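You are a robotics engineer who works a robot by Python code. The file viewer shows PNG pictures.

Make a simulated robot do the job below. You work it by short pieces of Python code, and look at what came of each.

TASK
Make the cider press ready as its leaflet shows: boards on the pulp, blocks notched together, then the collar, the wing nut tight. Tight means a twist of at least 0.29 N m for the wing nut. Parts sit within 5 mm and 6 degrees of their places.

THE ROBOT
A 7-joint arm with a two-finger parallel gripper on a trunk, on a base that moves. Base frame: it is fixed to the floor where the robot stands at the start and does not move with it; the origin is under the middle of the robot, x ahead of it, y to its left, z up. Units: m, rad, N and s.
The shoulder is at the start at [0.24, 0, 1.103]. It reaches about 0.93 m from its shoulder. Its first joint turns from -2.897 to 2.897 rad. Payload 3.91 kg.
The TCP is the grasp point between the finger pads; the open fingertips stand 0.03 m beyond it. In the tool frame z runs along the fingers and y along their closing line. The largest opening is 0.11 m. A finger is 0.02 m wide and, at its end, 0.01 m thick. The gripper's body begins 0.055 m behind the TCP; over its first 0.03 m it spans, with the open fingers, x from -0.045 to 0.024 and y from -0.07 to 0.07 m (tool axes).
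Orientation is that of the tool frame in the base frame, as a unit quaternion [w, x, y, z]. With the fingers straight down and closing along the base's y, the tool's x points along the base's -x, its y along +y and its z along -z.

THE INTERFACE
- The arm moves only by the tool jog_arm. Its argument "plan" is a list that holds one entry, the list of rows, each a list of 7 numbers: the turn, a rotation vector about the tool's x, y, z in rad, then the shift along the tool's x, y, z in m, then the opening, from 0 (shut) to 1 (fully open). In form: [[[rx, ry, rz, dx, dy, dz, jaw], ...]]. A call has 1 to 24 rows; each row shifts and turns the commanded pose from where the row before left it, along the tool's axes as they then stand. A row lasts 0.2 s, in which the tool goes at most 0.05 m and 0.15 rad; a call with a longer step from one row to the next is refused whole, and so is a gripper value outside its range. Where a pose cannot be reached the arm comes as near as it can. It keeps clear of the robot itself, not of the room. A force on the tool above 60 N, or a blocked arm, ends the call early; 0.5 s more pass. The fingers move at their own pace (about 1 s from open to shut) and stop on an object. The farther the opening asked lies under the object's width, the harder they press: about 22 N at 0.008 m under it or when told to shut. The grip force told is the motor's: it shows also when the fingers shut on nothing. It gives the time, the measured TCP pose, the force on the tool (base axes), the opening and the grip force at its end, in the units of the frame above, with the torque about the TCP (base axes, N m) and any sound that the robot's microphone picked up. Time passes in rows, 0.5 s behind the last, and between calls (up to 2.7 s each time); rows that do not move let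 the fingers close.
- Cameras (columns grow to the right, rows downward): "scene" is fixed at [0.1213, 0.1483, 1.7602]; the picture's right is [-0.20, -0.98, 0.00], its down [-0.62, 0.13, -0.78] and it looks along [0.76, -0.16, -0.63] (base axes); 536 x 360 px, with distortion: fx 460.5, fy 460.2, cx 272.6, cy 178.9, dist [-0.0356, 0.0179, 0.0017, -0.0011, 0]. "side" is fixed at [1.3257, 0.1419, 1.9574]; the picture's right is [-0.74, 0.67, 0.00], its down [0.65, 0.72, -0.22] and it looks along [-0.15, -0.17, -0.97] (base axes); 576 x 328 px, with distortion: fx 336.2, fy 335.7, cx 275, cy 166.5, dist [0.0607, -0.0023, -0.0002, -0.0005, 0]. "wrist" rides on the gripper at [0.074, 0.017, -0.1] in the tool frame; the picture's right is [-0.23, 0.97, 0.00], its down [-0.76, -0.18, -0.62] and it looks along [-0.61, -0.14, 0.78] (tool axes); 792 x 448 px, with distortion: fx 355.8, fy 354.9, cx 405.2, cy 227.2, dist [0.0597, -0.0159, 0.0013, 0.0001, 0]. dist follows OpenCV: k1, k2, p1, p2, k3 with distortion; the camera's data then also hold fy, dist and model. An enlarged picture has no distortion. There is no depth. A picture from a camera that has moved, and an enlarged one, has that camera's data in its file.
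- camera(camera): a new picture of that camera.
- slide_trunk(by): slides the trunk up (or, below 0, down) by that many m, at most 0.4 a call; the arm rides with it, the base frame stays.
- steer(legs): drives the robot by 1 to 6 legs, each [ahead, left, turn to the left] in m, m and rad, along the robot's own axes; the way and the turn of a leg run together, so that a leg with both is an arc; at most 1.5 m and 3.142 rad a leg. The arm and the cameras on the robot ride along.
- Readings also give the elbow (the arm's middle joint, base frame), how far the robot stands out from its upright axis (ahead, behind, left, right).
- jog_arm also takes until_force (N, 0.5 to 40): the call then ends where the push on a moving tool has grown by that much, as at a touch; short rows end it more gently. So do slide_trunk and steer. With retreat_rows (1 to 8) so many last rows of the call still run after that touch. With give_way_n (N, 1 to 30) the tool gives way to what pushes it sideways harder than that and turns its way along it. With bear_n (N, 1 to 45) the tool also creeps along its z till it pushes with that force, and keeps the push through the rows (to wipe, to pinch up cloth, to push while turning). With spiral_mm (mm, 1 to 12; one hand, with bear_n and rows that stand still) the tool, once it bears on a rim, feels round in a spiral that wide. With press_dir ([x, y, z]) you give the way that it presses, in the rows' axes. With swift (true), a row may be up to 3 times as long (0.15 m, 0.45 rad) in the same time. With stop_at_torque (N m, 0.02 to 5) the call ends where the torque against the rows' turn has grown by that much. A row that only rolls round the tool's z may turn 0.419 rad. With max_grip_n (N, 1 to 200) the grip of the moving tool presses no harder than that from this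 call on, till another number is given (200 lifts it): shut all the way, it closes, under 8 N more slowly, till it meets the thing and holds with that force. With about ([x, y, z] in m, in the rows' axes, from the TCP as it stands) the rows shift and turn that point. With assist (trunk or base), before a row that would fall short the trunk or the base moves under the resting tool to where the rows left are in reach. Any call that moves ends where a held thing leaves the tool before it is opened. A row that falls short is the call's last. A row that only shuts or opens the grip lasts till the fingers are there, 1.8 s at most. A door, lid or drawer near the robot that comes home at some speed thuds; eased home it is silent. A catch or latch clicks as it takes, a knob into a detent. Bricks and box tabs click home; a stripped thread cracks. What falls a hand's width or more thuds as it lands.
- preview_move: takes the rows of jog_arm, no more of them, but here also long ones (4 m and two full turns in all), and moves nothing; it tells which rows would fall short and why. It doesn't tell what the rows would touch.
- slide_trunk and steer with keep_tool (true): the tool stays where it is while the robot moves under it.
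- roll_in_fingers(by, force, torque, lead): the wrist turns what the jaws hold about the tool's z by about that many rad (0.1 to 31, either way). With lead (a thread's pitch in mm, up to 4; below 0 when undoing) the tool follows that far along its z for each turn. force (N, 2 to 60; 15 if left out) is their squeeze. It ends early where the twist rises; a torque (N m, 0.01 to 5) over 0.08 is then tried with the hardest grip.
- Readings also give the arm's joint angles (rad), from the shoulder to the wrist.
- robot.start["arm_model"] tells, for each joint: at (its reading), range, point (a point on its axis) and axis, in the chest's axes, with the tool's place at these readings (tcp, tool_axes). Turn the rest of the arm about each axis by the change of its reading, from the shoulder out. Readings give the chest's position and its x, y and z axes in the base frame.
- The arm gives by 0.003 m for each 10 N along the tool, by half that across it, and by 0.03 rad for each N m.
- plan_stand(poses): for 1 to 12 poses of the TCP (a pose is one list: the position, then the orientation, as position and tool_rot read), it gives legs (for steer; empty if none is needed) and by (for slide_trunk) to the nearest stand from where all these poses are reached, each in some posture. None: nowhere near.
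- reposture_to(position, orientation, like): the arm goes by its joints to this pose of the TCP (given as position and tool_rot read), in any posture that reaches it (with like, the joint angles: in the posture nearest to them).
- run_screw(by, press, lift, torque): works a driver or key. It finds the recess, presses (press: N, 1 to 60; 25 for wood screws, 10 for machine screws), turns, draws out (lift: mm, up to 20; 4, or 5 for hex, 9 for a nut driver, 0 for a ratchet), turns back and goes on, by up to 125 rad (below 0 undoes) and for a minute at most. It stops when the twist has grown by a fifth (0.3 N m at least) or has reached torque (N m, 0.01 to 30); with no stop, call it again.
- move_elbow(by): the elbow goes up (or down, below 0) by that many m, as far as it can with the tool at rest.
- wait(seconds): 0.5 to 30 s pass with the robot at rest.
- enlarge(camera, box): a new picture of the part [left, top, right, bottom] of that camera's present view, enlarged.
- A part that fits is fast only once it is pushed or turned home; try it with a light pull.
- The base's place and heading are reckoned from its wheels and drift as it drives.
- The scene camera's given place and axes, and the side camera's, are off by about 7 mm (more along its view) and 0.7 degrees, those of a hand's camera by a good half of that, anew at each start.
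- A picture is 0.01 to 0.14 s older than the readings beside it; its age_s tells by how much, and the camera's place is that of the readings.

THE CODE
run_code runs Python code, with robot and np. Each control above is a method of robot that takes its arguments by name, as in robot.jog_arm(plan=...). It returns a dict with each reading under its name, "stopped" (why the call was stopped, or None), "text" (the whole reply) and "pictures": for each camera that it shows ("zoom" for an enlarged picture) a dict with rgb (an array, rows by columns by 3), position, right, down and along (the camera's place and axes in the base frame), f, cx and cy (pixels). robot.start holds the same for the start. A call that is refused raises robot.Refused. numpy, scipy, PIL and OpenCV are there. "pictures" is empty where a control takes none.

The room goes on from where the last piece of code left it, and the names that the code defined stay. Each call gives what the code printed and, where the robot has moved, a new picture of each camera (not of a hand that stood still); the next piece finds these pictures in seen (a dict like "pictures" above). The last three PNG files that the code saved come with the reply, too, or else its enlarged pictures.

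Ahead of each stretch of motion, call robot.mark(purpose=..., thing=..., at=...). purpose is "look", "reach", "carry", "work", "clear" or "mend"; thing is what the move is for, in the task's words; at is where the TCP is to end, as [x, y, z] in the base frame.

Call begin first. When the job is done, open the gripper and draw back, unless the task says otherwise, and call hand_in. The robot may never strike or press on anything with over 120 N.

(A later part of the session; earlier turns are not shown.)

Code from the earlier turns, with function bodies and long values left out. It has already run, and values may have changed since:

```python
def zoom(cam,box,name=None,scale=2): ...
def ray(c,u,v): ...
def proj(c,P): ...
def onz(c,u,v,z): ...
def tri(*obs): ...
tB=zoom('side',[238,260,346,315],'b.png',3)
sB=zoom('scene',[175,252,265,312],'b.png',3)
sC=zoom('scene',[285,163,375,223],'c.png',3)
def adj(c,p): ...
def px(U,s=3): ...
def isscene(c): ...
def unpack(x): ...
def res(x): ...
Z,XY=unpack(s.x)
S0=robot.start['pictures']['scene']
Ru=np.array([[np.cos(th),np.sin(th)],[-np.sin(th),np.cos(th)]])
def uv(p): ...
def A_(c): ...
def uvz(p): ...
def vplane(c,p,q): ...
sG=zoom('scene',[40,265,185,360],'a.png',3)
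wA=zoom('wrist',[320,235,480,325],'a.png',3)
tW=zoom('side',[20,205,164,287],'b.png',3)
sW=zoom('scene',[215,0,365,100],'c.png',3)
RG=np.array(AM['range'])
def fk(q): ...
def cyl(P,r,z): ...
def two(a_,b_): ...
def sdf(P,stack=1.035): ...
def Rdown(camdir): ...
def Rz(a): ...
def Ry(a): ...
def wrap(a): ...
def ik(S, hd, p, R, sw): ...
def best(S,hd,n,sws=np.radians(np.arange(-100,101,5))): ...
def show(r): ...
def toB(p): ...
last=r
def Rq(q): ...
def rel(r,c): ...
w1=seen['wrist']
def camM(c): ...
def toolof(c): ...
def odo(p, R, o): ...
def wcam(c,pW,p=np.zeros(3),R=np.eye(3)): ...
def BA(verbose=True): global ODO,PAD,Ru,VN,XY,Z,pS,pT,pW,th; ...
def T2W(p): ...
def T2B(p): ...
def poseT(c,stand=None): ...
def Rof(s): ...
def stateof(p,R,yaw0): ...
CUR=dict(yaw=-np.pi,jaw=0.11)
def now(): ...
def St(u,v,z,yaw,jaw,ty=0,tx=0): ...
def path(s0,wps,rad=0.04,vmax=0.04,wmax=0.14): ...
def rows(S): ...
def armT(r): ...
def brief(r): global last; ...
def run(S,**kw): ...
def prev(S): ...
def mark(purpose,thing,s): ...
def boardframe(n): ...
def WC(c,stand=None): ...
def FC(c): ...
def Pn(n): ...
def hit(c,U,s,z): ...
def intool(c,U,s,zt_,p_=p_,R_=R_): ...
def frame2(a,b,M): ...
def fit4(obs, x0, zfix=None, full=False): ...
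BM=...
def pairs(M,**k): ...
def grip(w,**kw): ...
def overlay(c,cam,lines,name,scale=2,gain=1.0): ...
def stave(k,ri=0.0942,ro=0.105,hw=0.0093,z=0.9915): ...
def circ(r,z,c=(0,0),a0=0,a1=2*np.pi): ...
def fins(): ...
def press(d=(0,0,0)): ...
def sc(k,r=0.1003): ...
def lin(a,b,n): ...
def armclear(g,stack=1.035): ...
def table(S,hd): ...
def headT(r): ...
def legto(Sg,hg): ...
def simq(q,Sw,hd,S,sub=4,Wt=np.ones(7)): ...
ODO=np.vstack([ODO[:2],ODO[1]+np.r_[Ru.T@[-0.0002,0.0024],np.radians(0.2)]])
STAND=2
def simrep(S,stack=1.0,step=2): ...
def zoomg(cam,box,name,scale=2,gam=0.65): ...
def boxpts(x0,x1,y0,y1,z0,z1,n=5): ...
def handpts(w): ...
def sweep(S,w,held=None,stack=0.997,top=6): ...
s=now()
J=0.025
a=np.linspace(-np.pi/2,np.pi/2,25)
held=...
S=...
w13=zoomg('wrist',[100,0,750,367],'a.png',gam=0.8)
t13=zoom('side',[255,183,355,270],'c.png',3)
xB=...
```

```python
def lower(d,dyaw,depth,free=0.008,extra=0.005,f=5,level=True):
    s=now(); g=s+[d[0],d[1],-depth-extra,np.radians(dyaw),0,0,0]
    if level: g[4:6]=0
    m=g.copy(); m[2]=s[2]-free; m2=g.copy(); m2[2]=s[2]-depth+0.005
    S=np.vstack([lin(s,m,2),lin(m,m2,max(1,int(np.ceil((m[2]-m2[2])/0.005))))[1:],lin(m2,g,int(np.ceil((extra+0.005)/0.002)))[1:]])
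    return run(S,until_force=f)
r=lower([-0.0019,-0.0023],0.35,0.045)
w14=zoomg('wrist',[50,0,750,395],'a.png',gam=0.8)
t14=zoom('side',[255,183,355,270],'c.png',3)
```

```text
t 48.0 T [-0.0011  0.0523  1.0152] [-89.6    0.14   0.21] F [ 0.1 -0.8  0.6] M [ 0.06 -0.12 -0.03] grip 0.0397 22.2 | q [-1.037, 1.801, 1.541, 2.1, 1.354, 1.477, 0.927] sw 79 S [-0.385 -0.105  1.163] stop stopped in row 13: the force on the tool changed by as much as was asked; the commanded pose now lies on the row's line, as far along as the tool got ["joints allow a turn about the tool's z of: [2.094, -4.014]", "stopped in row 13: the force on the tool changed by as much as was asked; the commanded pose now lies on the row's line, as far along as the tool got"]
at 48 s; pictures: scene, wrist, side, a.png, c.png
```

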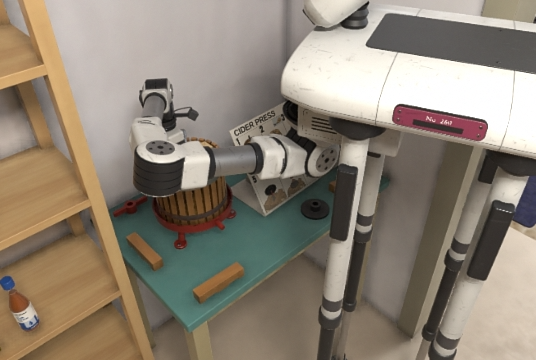

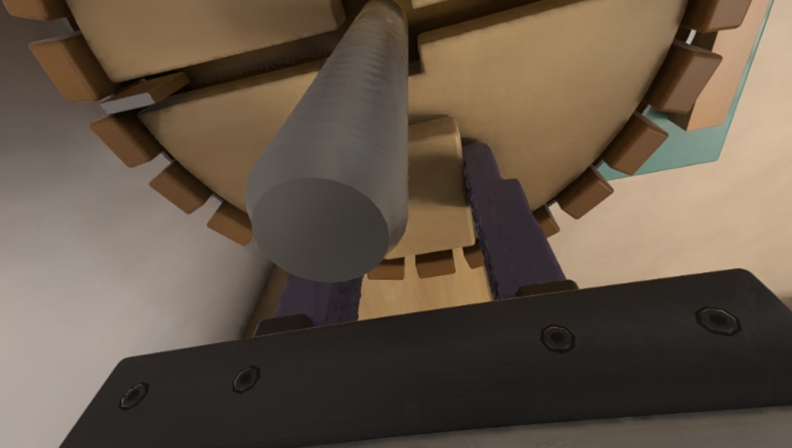

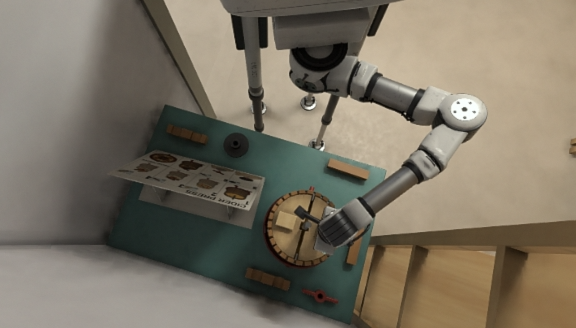

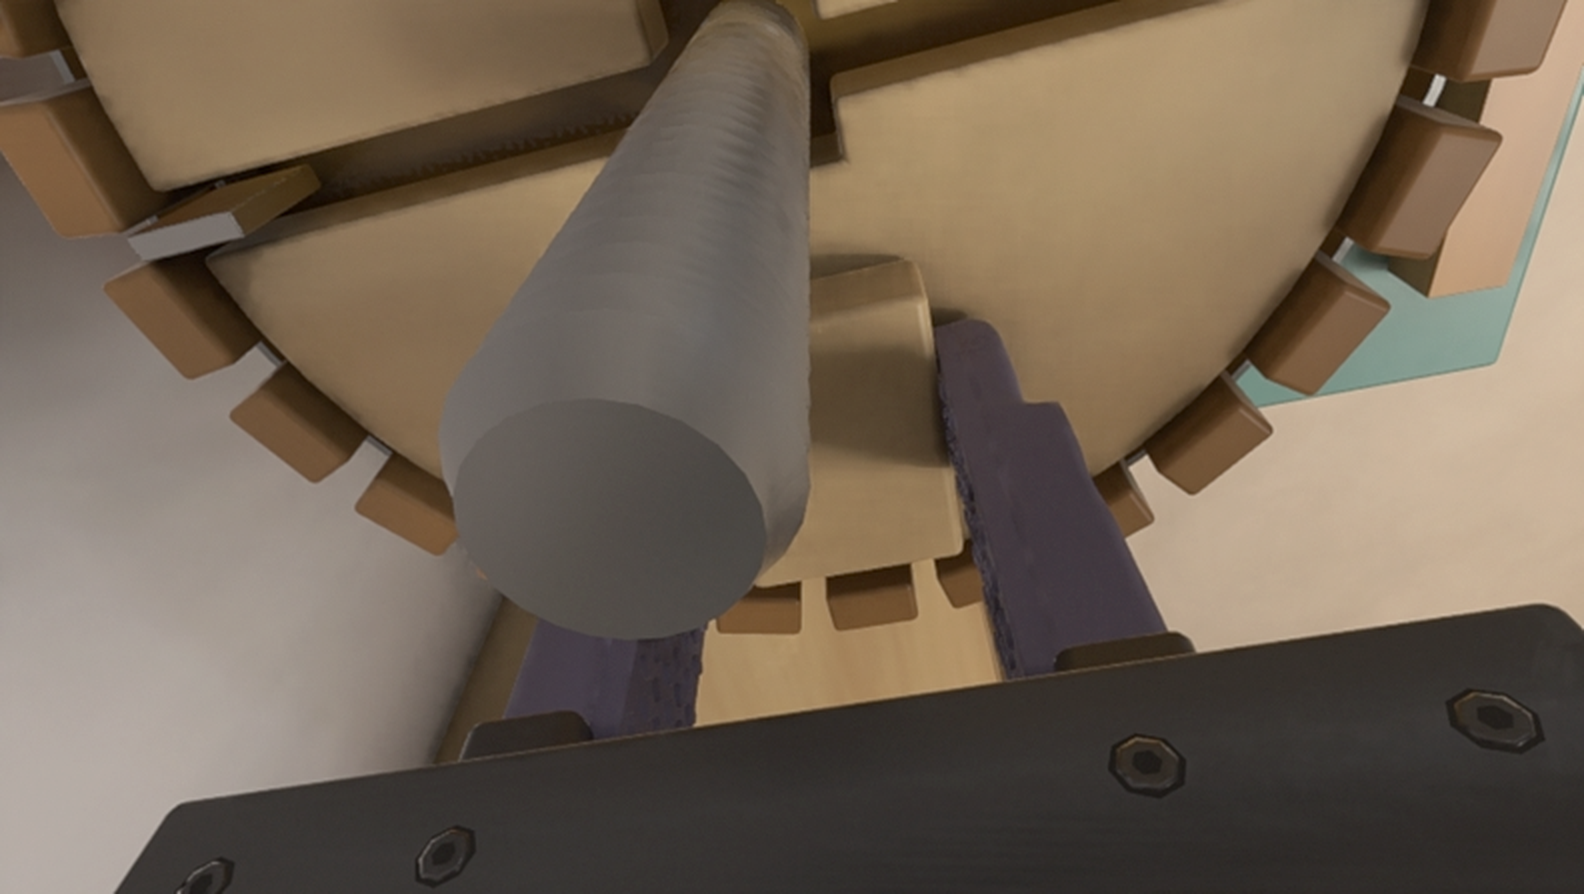

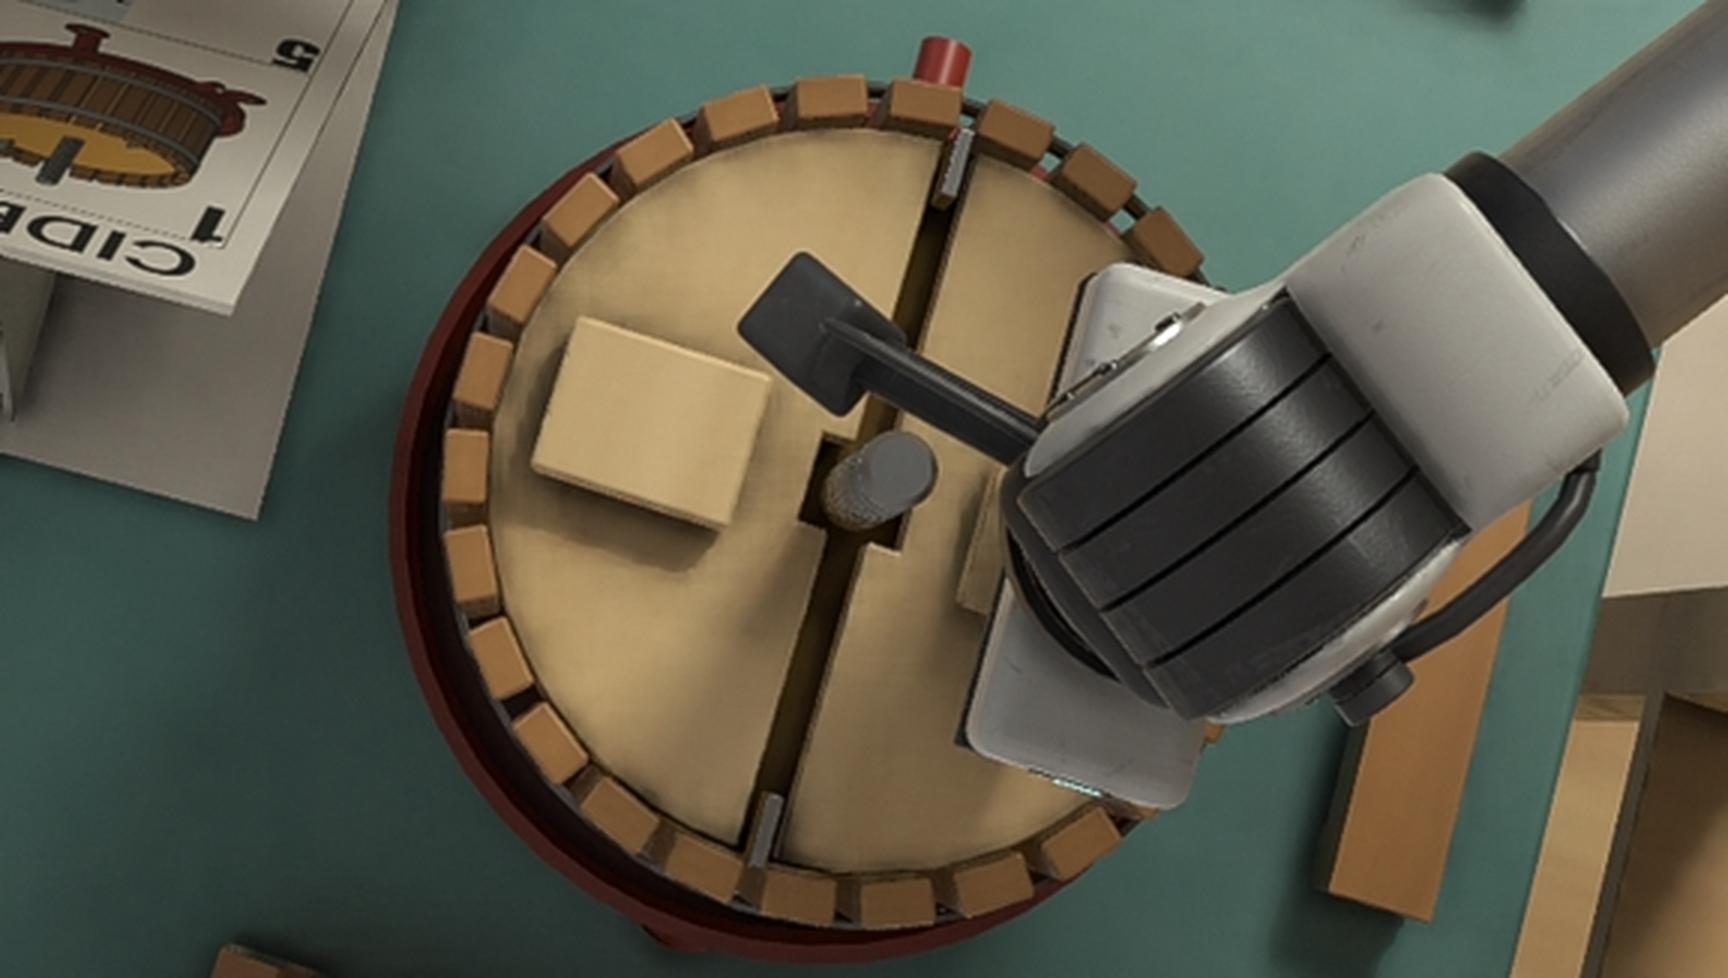

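```python
def onplane(c,U,s,p0,n):
    o,d=ray(c,*px(U,s)); return o+d*((p0-o)@n)/(d@n)
a,b=Pn('L13'),Pn('L12'); e=(b-a)/np.linalg.norm(b-a); n=np.array([e[1],-e[0],0]); mid=(a+b)/2
for U in [(968,396),(976,402),(976,415),(1090,337),(1091,322),(1099,311),(1221,222),(1227,229),(1226,246),(1335,168),(1338,153),(1345,145)]:
    P=onplane(FC(sC),U,3,a,n); print('L',round((P-mid)@e,4),round(P[2]-Z['k'],4),end='; ')
a,b=Pn('U13'),Pn('U12'); e=(b-a)/np.linalg.norm(b-a); n=np.array([e[1],-e[0],0]); mid=(a+b)/2; print()
for U in [(551,866),(558,852),(557,837),(741,716),(744,730),(753,733),(955,601),(962,586),(960,571),(1134,457),(1136,470),(1145,472)]:
    P=onplane(FC(sB),U,3,a,n); print('U',round((P-mid)@e,4),round(P[2]-Z['t'],4),end='; ')
print()
for k in ['L1','L2','U1','U2']:
    P=np.array([Pn(k+i) for i in '1234']); print(k,P.mean(0),[round(float(np.linalg.norm(P[i]-P[i-1])),4) for i in range(4)])
Sh=armT(last)['S']; hd=headT(last)
for off,tl in [(0.038,0),(0.064,0),(0.038,10),(0.038,15),(0.022,25),(0.064,10)]:
    R=Rof(St(0,0,0,-90,0,-tl)); p=np.array([0.186,-0.055-off,0.76])-0.03*R[:,2]; o=[]
    for sw in range(40,91,10):
        q,g=ik(Sh,hd,p,R,np.radians(sw)); c_=armclear(g,0.982); o.append('%d%s(q3 %.2f)'%(c_[0]*1000,c_[1][:2],q[2]))
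    print(off,tl,o)
```

```text
L -0.0577 -0.0; L -0.055 -0.0031; L -0.0546 -0.0065; L -0.0207 -0.006; L -0.0209 -0.0022; L -0.0187 -0.0006; L 0.0181 0.0015; L 0.0205 -0.0015; L 0.0209 -0.006; L 0.0547 -0.0046; L 0.0551 -0.001; L 0.0571 -0.0001; 
U -0.0569 -0.0002; U -0.0554 0.0019; U -0.0552 0.0053; U -0.0211 0.0051; U -0.0209 0.0015; U -0.0194 -0.0005; U 0.0194 -0.001; U 0.0209 0.0013; U 0.0208 0.0051; U 0.0552 0.0047; U 0.0553 0.0014; U 0.057 -0.0004; 
L1 [-0.2112 -0.4976  0.772 ] [0.1495, 0.0312, 0.1492, 0.0309]
L2 [ 0.1871 -0.0552  0.772 ] [0.0315, 0.1497, 0.0312, 0.1503]
U1 [-0.2636  0.1089  0.772 ] [0.1494, 0.0312, 0.1492, 0.0312]
U2 [-0.0197  0.1983  0.772 ] [0.1494, 0.0315, 0.1493, 0.0313]
0.038 0 ['23ba(q3 2.45)', '17ba(q3 2.30)', '6sp(q3 2.15)', '0sp(q3 2.02)', '1sp(q3 1.89)', '-7ba(q3 1.76)']
0.064 0 ['33ba(q3 2.45)', '18sp(q3 2.30)', '0sp(q3 2.15)', '-11sp(q3 2.02)', '-12sp(q3 1.89)', '-13sp(q3 1.76)']
0.038 10 ['39ba(q3 2.45)', '18sp(q3 2.30)', '-1sp(q3 2.16)', '-16sp(q3 2.02)', '-19sp(q3 1.89)', '-22sp(q3 1.76)']
0.038 15 ['43sp(q3 2.46)', '21sp(q3 2.30)', '0sp(q3 2.16)', '-17sp(q3 2.02)', '-23sp(q3 1.89)', '-29sp(q3 1.76)']
0.022 25 ['45sp(q3 2.47)', '19sp(q3 2.32)', '-7sp(q3 2.17)', '-32sp(q3 2.04)', '-38sp(q3 1.90)', '-36sp(q3 1.77)']
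0.064 10 ['48sp(q3 2.45)', '25sp(q3 2.30)', '2sp(q3 2.16)', '-17sp(q3 2.02)', '-25sp(q3 1.89)', '-29sp(q3 1.76)']
at 48 s; pictures: none, as the robot has not moved
```

```python
for off,tl in [(-0.038,0),(-0.045,0),(-0.064,0),(-0.038,-8),(-0.038,-15),(-0.024,-20),(-0.064,-8)]:
    R=Rof(St(0,0,0,-90,0,-tl)); p=np.array([0.187,-0.055-off,0.759])-0.03*R[:,2]; o=[]
    for sw in range(40,91,10):
        q,g=ik(Sh,hd,p,R,np.radians(sw)); c_=armclear(g,0.982); o.append('%d%s'%(c_[0]*1000,c_[1][:2]))
    print(off,tl,o)
```

```text
-0.038 0 ['8ba', '4ba', '0ba', '-5ba', '-10ba', '-15ba']
-0.045 0 ['8ba', '4ba', '0ba', '-5ba', '-10ba', '-14ba']
-0.064 0 ['8ba', '4ba', '0ba', '-3ba', '-8ba', '-12ba']
-0.038 -8 ['8ba', '4ba', '0ba', '-4ba', '-8ba', '-11ba']
-0.038 -15 ['9ba', '6ba', '3ba', '0ba', '-2ba', '-6ba']
-0.024 -20 ['7ba', '5ba', '3ba', '0ba', '-1ba', '-8ba']
-0.064 -8 ['11ba', '8ba', '5ba', '1ba', '-1ba', '-5ba']
at 48 s; pictures: none, as the robot has not moved
```

```python
MID=RG.mean(1); HALF=(RG[:,1]-RG[:,0])/2
def swmin(Sh,hd,p,R):
    for sw in np.arange(30,110,1.):
        o=ik(Sh,hd,p,R,np.radians(sw))
        if o is None: return None
        if np.all(np.abs(o[0]-MID)[1:3]<=0.85*HALF[1:3]): return sw,o[0],o[1]
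cen=Sh[:2]-0.24*np.array([np.cos(hd),np.sin(hd)])
for name,c_,h in [('now',cen,24),('turn',cen,0),('turn',cen,-10),('turn',cen,-20),('turn+fwd',cen+[0.04,0],-10),('turn+fwd',cen+[0.04,0],-20),('fwd',cen+[0.05,0],24),('fwd',cen+[0.08,0],24),('left',cen+[0.04,0.05],24)]:
    h=np.radians(h); S_=np.r_[c_+0.24*np.array([np.cos(h),np.sin(h)]),1.163]; o=[]
    for off,tl in [(-0.038,0),(0.038,0),(0.064,0),(0.038,15),(0.022,25),(0.064,15)]:
        R=Rof(St(0,0,0,-90,0,-tl)); p=np.array([0.187,-0.055-off,0.759])-0.03*R[:,2]
        sw,q,g=swmin(S_,h,p,R); k=armclear(g,0.982); k2=armclear(ik(S_,h,p,R,np.radians(76))[1],0.982); o.append('%d%s@%d/%d'%(k[0]*1000,k[1][:2],sw,k2[0]*1000))
    print(name,S_.round(3),round(np.degrees(h)),o)
tF=zoom('side',[300,60,500,260],'a.png',3)
g=armT(last); fa=(g['Ef']-g['W'])/0.36; side=np.cross(fa,FC(tF)['position']-g['W']); side/=np.linalg.norm(side)
overlay(tF,FC(tF),[np.array([g['W']+d*fa+r_*side,g['W']+d*fa-r_*side]) for d,r_ in zip([0,0.04,0.06,0.09,0.12,0.15,0.18,0.21,0.24,0.28,0.32,0.36],[0.048,0.048,0.048,0.033,0.03,0.03,0.03,0.04,0.048,0.052,0.055,0.055])],'a.png',3)
```

```text
now [-0.385 -0.106  1.163] 24 ['0ba@59/-8', '6sp@59/0', '1sp@59/-13', '1sp@59/-23', '-8sp@60/-38', '4sp@59/-36']
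turn [-0.364 -0.203  1.163] 0 ['-3ba@59/-12', '-6sp@59/-29', '-4sp@59/-43', '1sp@59/-39', '-4sp@60/-53', '9sp@59/-43']
turn [-0.368 -0.245  1.163] -10 ['-13sp@59/-14', '-10sp@59/-41', '-5sp@59/-45', '4sp@59/-29', '1sp@60/-29', '13sp@59/-28']
turn [-0.379 -0.285  1.163] -20 ['-26sp@58/-35', '-7sp@59/-25', '2sp@59/-19', '16sp@59/-4', '17sp@60/0', '26sp@59/0']
turn+fwd [-0.328 -0.245  1.163] -10 ['-3ba@59/-13', '-3sp@59/-34', '0sp@59/-47', '3sp@60/-38', '-1sp@61/-51', '11sp@60/-41']
turn+fwd [-0.339 -0.285  1.163] -20 ['-17sp@59/-22', '-6sp@59/-38', '0sp@59/-37', '10sp@59/-23', '4sp@61/-23', '16sp@60/-22']
fwd [-0.335 -0.106  1.163] 24 ['4ba@59/-4', '17ba@59/7', '27ba@59/14', '24sp@60/6', '16sp@61/-3', '26sp@60/-1']
fwd [-0.305 -0.106  1.163] 24 ['7ba@59/-2', '20ba@59/9', '30ba@59/19', '40sp@60/21', '35sp@61/15', '43sp@60/17']
left [-0.345 -0.056  1.163] 24 ['7ba@59/-1', '18ba@59/9', '28ba@59/17', '30sp@59/17', '22sp@60/7', '30sp@59/8']
at 48 s; pictures: a.png
```

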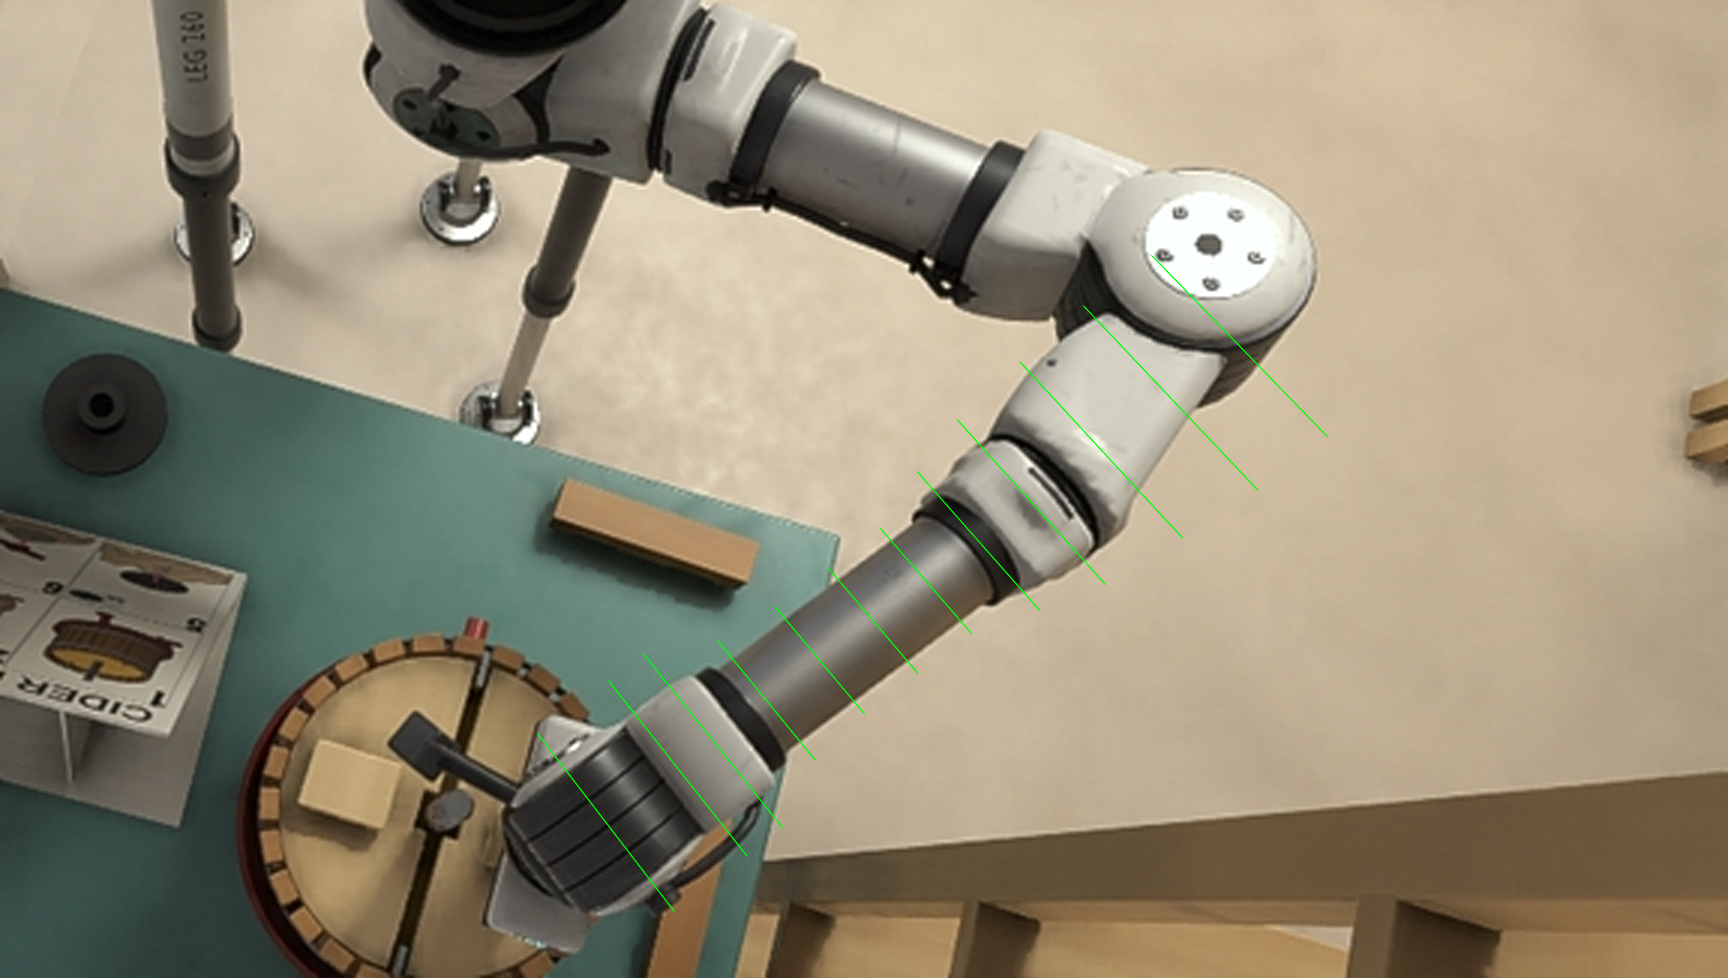

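```python
s=now(); up=St(0.01,0.055,1.135,-90,0.046)
mark('clear','board',up)
r=grip(0.052); s=now(); m=s.copy(); m[2]+=0.04
r=run(path(s,[m,up],rad=0.02))
t15=zoom('side',[255,183,355,270],'c.png',3)
gL=St(0.187,-0.10,0.7885,-90,0.046)
mark('reach','block',gL)
lg=legto([-0.333,-0.075],np.radians(13)); print(lg)
r=robot.steer(legs=[lg]); CUR['yaw']+=lg[2]; s=brief(r)
w16=zoomg('wrist',[0,0,700,395],'a.png',gam=0.8)
```

```text
t 48.8 T [-0.0011  0.0523  1.0152] [-89.6    0.13   0.2 ] F [-0.3  0.3  0.3] M [-0.02  0.02 -0.02] grip 0.0516 0.0 | q [-1.037, 1.801, 1.541, 2.1, 1.354, 1.477, 0.927] sw 79 S [-0.385 -0.105  1.163] stop None ['mean force: [-0.02, 0.09, 0.23]', "joints allow a turn about the tool's z of: [2.094, -4.014]"]
t 50.2 T [0.009  0.0565 1.1351] [-90.12  -0.08   0.08] F [-0.   0.4  0. ] M [0.03 0.03 0.03] grip 0.0455 0.0 | q [-1.025, 1.936, 1.326, 1.953, 1.143, 1.649, 1.0] sw 79 S [-0.385 -0.105  1.163] stop None ["joints allow a turn about the tool's z of: [2.094, -4.014]"]
[-0.6045 -0.2032] 24.058289560112307 [-0.5668 -0.129 ]
[0.05934155339227934, 0.05852768866187531, -0.19300356146287517]
t 51.7 T [0.0819 0.0081 1.1348] [-101.05    0.     -0.17] F [-0.2 -0.3 -0.4] M [-0.   -0.02  0.  ] grip 0.0455 0.0 | q [-1.025, 1.936, 1.328, 1.955, 1.143, 1.649, 1.0] sw 79 S [-0.334 -0.074  1.162] stop None []
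at 52 s; pictures: scene, wrist, side, c.png, a.png
```

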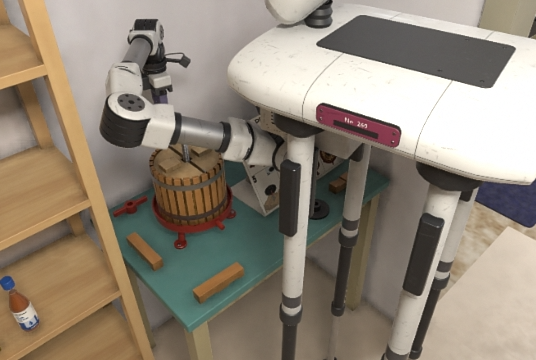

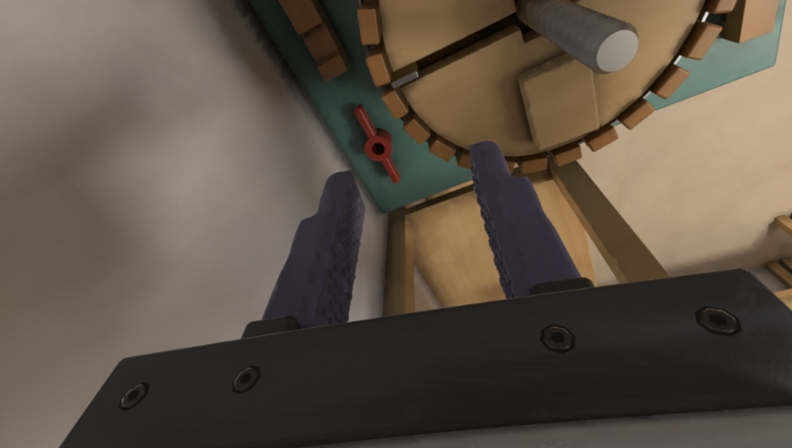

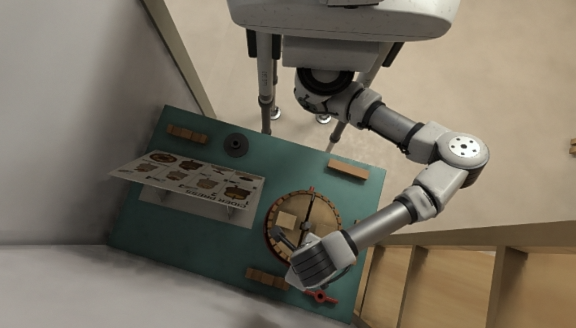

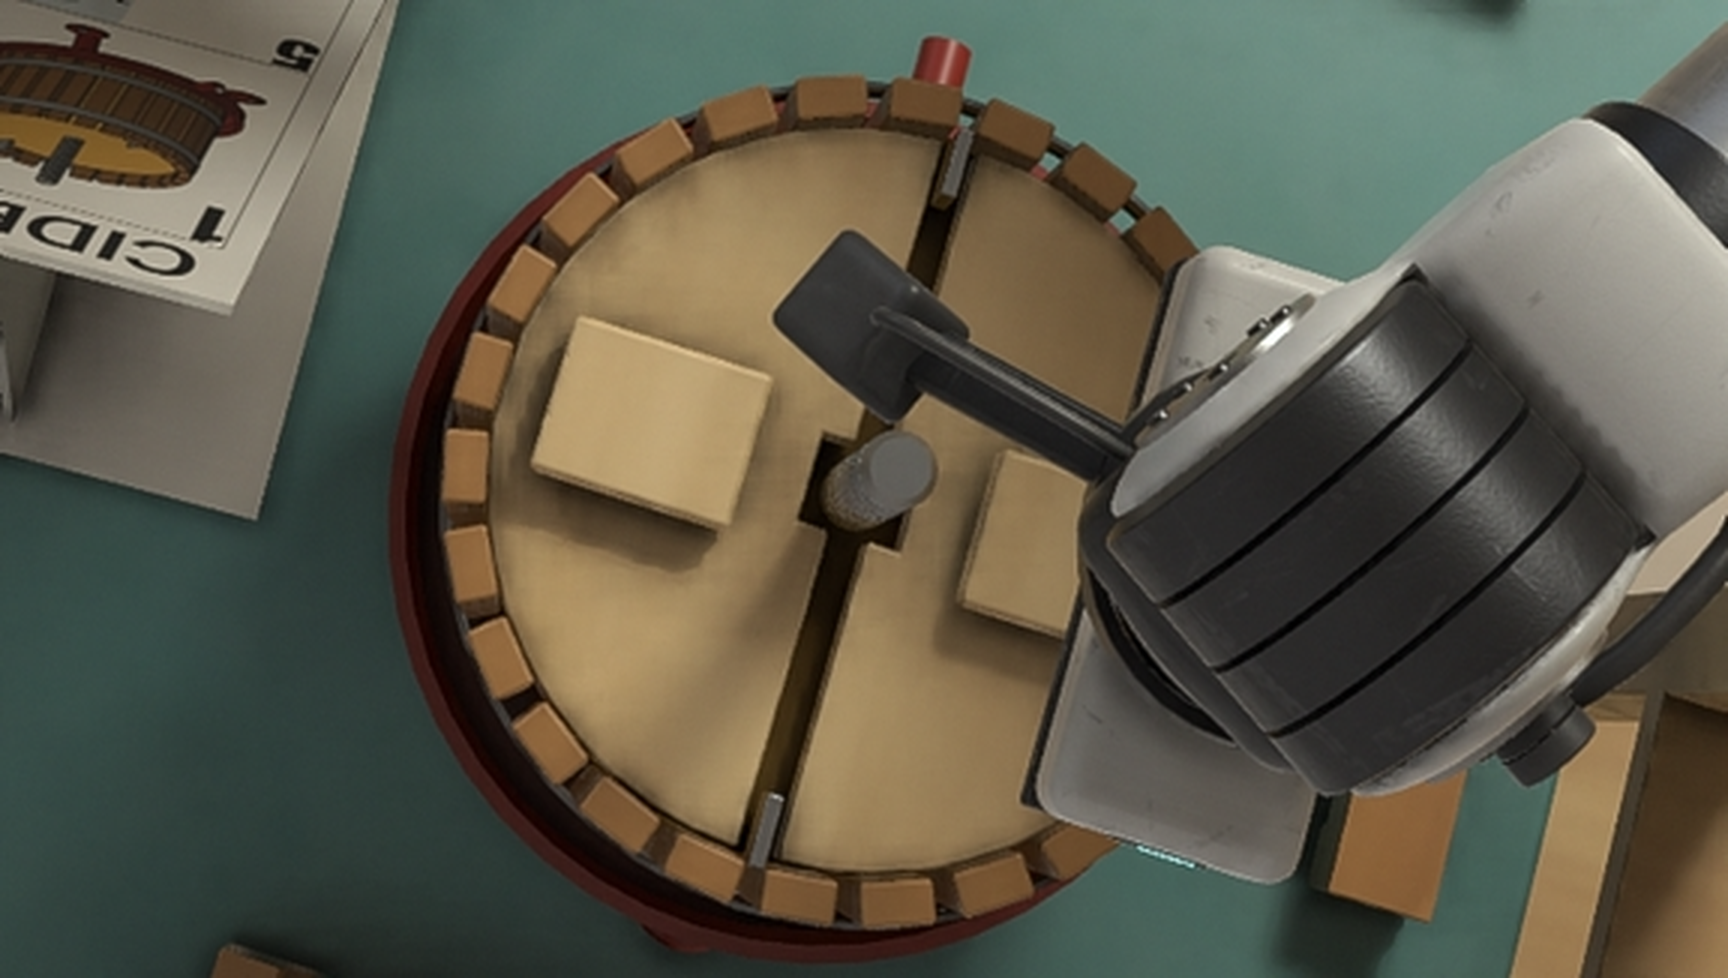

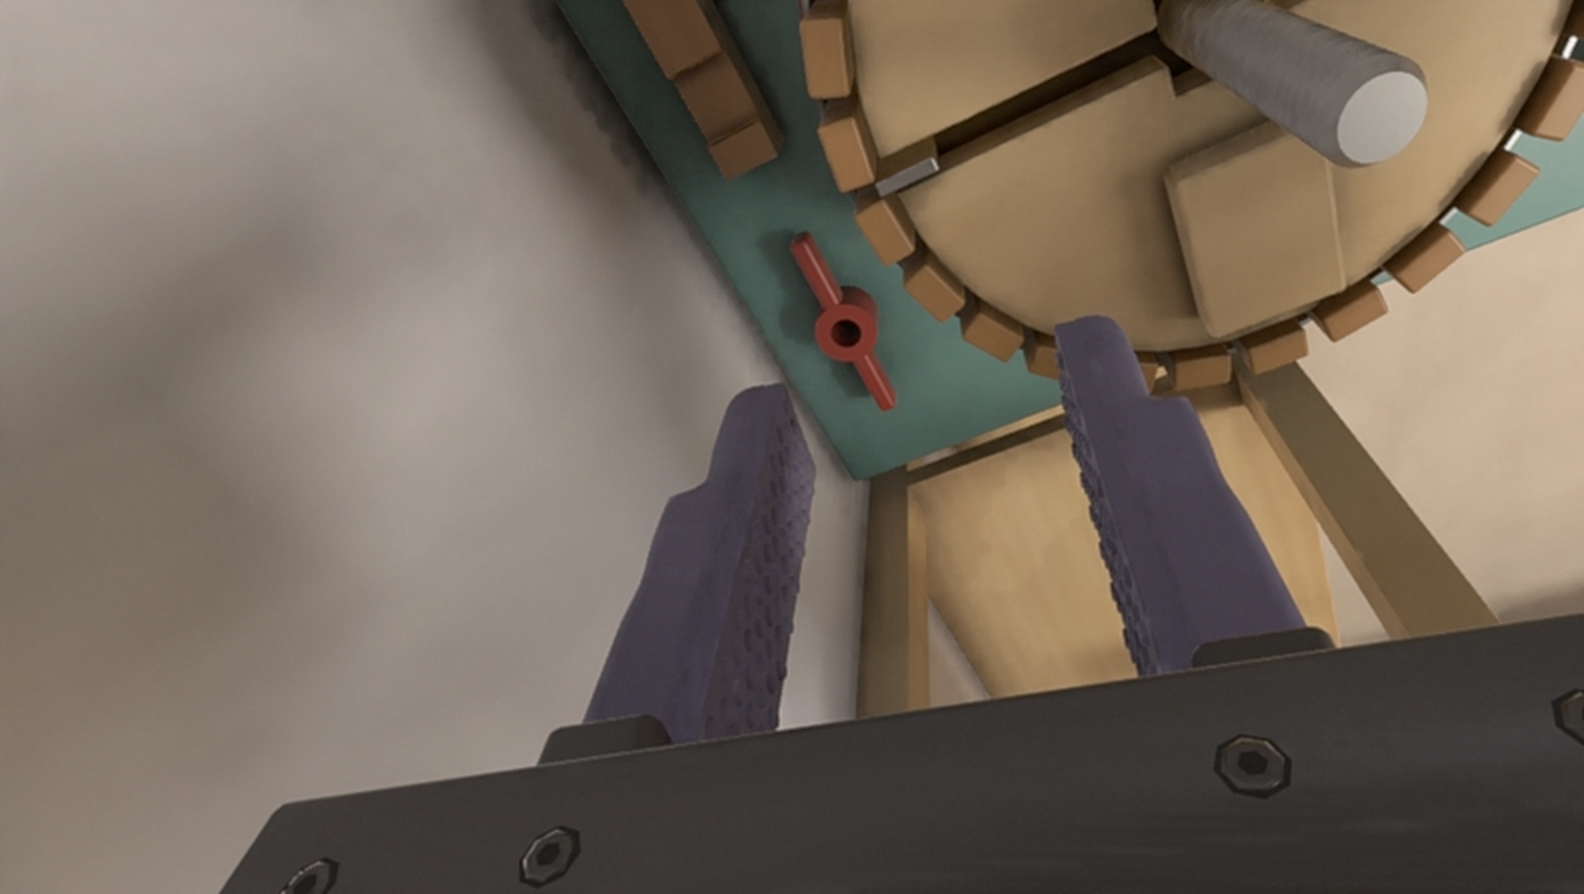

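```python
def reg(c,s_,apply=True,wyaw=0.6,**k):
    global ODO,STAND
    e=fit4([(WC(c),s_,[(Pn(n),U) for n,U in k.items()])],[0,0,0,0])
    if apply: ODO=np.vstack([ODO,ODO[STAND]+np.r_[Ru.T@-e[:2],-e[3]*wyaw]]); STAND=len(ODO)-1
    return e
reg(w16,2,sp=(1383,118),finF=(936,163),nut=(845,332),L22=(777,155),L23=(727,181))
def vp(c,p,q,s_):
    o,d1=ray(c,*px(p,s_)); _,d2=ray(c,*px(q,s_)); n=np.cross(d1,d2); n/=np.linalg.norm(n); return n,n@o
def cut(A,B,z): return np.linalg.solve([A[0],B[0],[0,0,1]],[A[1],B[1],z])
print('corner',cut(vp(FC(sW),(767,0),(754,1060),3),vp(FC(tW),(100,467),(950,472),3),0.9))
for p in [(1300,695),(1475,577)]: print('wallfloor',hit(FC(sG),p,3,0))
for p in [(1055,205),(1350,2)]: print('wallfloor w',hit(WC(wA,0),p,2,0))
for p in [(0,487),(1440,975)]: print('tableback',hit(FC(tB),p,3,Z['t']))
sc_=vp(FC(S0),(124,0),(430,975),3)
for z in (0.8,1.1): print('post back-right corner',cut(sc_,vp(WC(w16),(1240,378),(1408,636),2),z),'front-right',cut(vp(FC(tF),(770,860),(1728,766),3),vp(WC(w16),(1296,360),(1500,622),2),z))
print('post via w1',cut(vp(WC(w1),(465,60),(545,292),1),sc_,0.9))
s=now(); hi=St(0.178,-0.10,1.09,-90,0.05); pre=St(0.178,-0.10,0.85,-90,0.05)
S=path(s,[hi,pre],rad=0.06); sweep(S,0.05); pr=prev(S); simrep(S,0.997)
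```

```text
fit [-0.0043  0.0011  0.0009] [-0.27] rms 0.43
corner [ 0.2528 -0.651   0.9   ]
wallfloor [0.2527 0.1281 0.    ]
wallfloor [0.2513 0.046  0.    ]
wallfloor w [ 0.2536 -0.1607  0.    ]
wallfloor w [0.2514 0.0081 0.    ]
tableback [ 0.2451 -0.1438  0.7411]
tableback [0.2467 0.176  0.7411]
post back-right corner [-0.0332  0.2716  0.8   ] front-right [-0.0744  0.2878  0.8   ]
post back-right corner [-0.0345  0.2731  1.1   ] front-right [-0.0719  0.2817  1.1   ]
post via w1 [-0.0676  0.2823  0.9   ]
   ('body', 'wall') 16 [ 0.178 -0.1    0.997]
   ('wrist', 'wall') 23 [ 0.178 -0.1    0.997]
   ('fing', 'wall') 34 [ 0.178 -0.1    0.997]
   ('body', 'basket') 35 [ 0.178 -0.1    0.937]
   ('fing', 'tray') 39 [ 0.178 -0.1    0.85 ]
   ('fing', 'spindle') 45 [0.089 0.004 1.133]
12 rows; every row is in reach
[(1.122, 78, 13, 'shelf'), (1.096, 76, 17, 'shelf'), (1.034, 75, 34, 'shelf'), (0.961, 75, 31, 'shelf'), (0.888, 75, 32, 'shelf'), (0.85, 75, 35, 'shelf')] [-0.5553  1.6268  1.8931  1.7373  1.5679  1.2437  0.629 ]
at 52 s; pictures: scene, wrist, side
```

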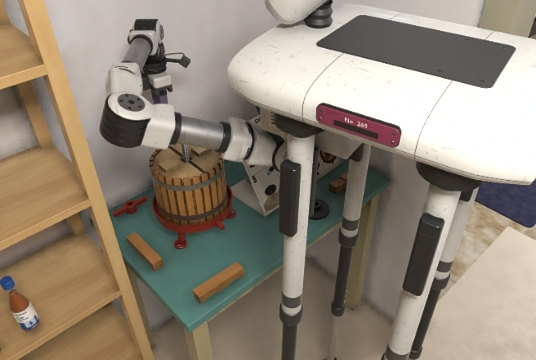

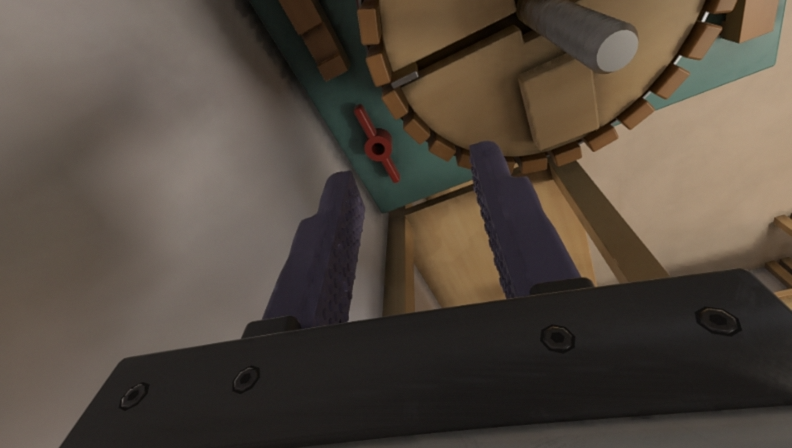

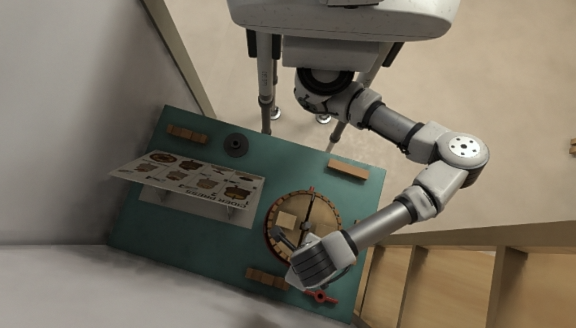

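```python
def armclear(g,stack=1.035):
    fa=(g['Ef']-g['W'])/0.36; ds=np.array([0,0.04,0.06,0.09,0.12,0.15,0.18,0.21,0.24,0.27]); rr=np.array([0.048,0.048,0.048,0.033,0.03,0.03,0.03,0.04,0.048,0.05])
    t=np.linspace(0,0.8,6)[:,None]
    P=np.vstack([g['S']+t*(g['Eu']-g['S']),g['W']+ds[:,None]*fa,(g['W']+0.27*fa+g['E'])[None]/2,g['E'][None]]); r=np.r_[np.full(6,0.055),rr,0.055,0.065]
    d=sdf(P,stack); d.pop('wall'); k=min(d,key=lambda k:(d[k]-r).min()); return round(float((d[k]-r).min()),4),k
pre[2]=0.84; S=path(s,[hi,pre],rad=0.06)
r=run(S); print(armclear(armT(last),0.997))
def elbow_to(sw):
    s=now(); g=armT(last); E=ik(g['S'],headT(last),s[:3],Rof(s),np.radians(sw))[1]['E']; by=float(E[2]-g['E'][2]); print('by',by)
    r=robot.move_elbow(by=by); brief(r)
if not r['stopped']: elbow_to(58); print(armclear(armT(last),0.997))
w17=zoomg('wrist',[130,20,680,331],'a.png')
t17=zoom('side',[200,220,340,320],'c.png',3)
```

```text
t 54.5 T [ 0.1813 -0.099   0.8372] [-90.08   0.1    0.07] F [-0.  -0.2  0.3] M [ 0.01 -0.02  0.01] grip 0.0488 0.0 | q [-0.553, 1.587, 1.888, 1.717, 1.602, 1.255, 0.637] sw 77 S [-0.329 -0.076  1.161] stop None ["joints allow a turn about the tool's z of: [2.269, -3.665]"]
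(0.0351, 'basket')
by 0.0741928101292888
t 55.6 T [ 0.1814 -0.0986  0.8377] [-90.06   0.04   0.14] F [-0.1  0.3 -0.3] M [-0.01  0.03  0.  ] grip 0.0488 0.1 | q [-0.459, 1.794, 2.098, 1.717, 1.398, 1.026, 0.653] sw 60 S [-0.329 -0.076  1.162] stop None []
(0.0476, 'basket')
at 56 s; pictures: scene, wrist, side, a.png, c.png
```

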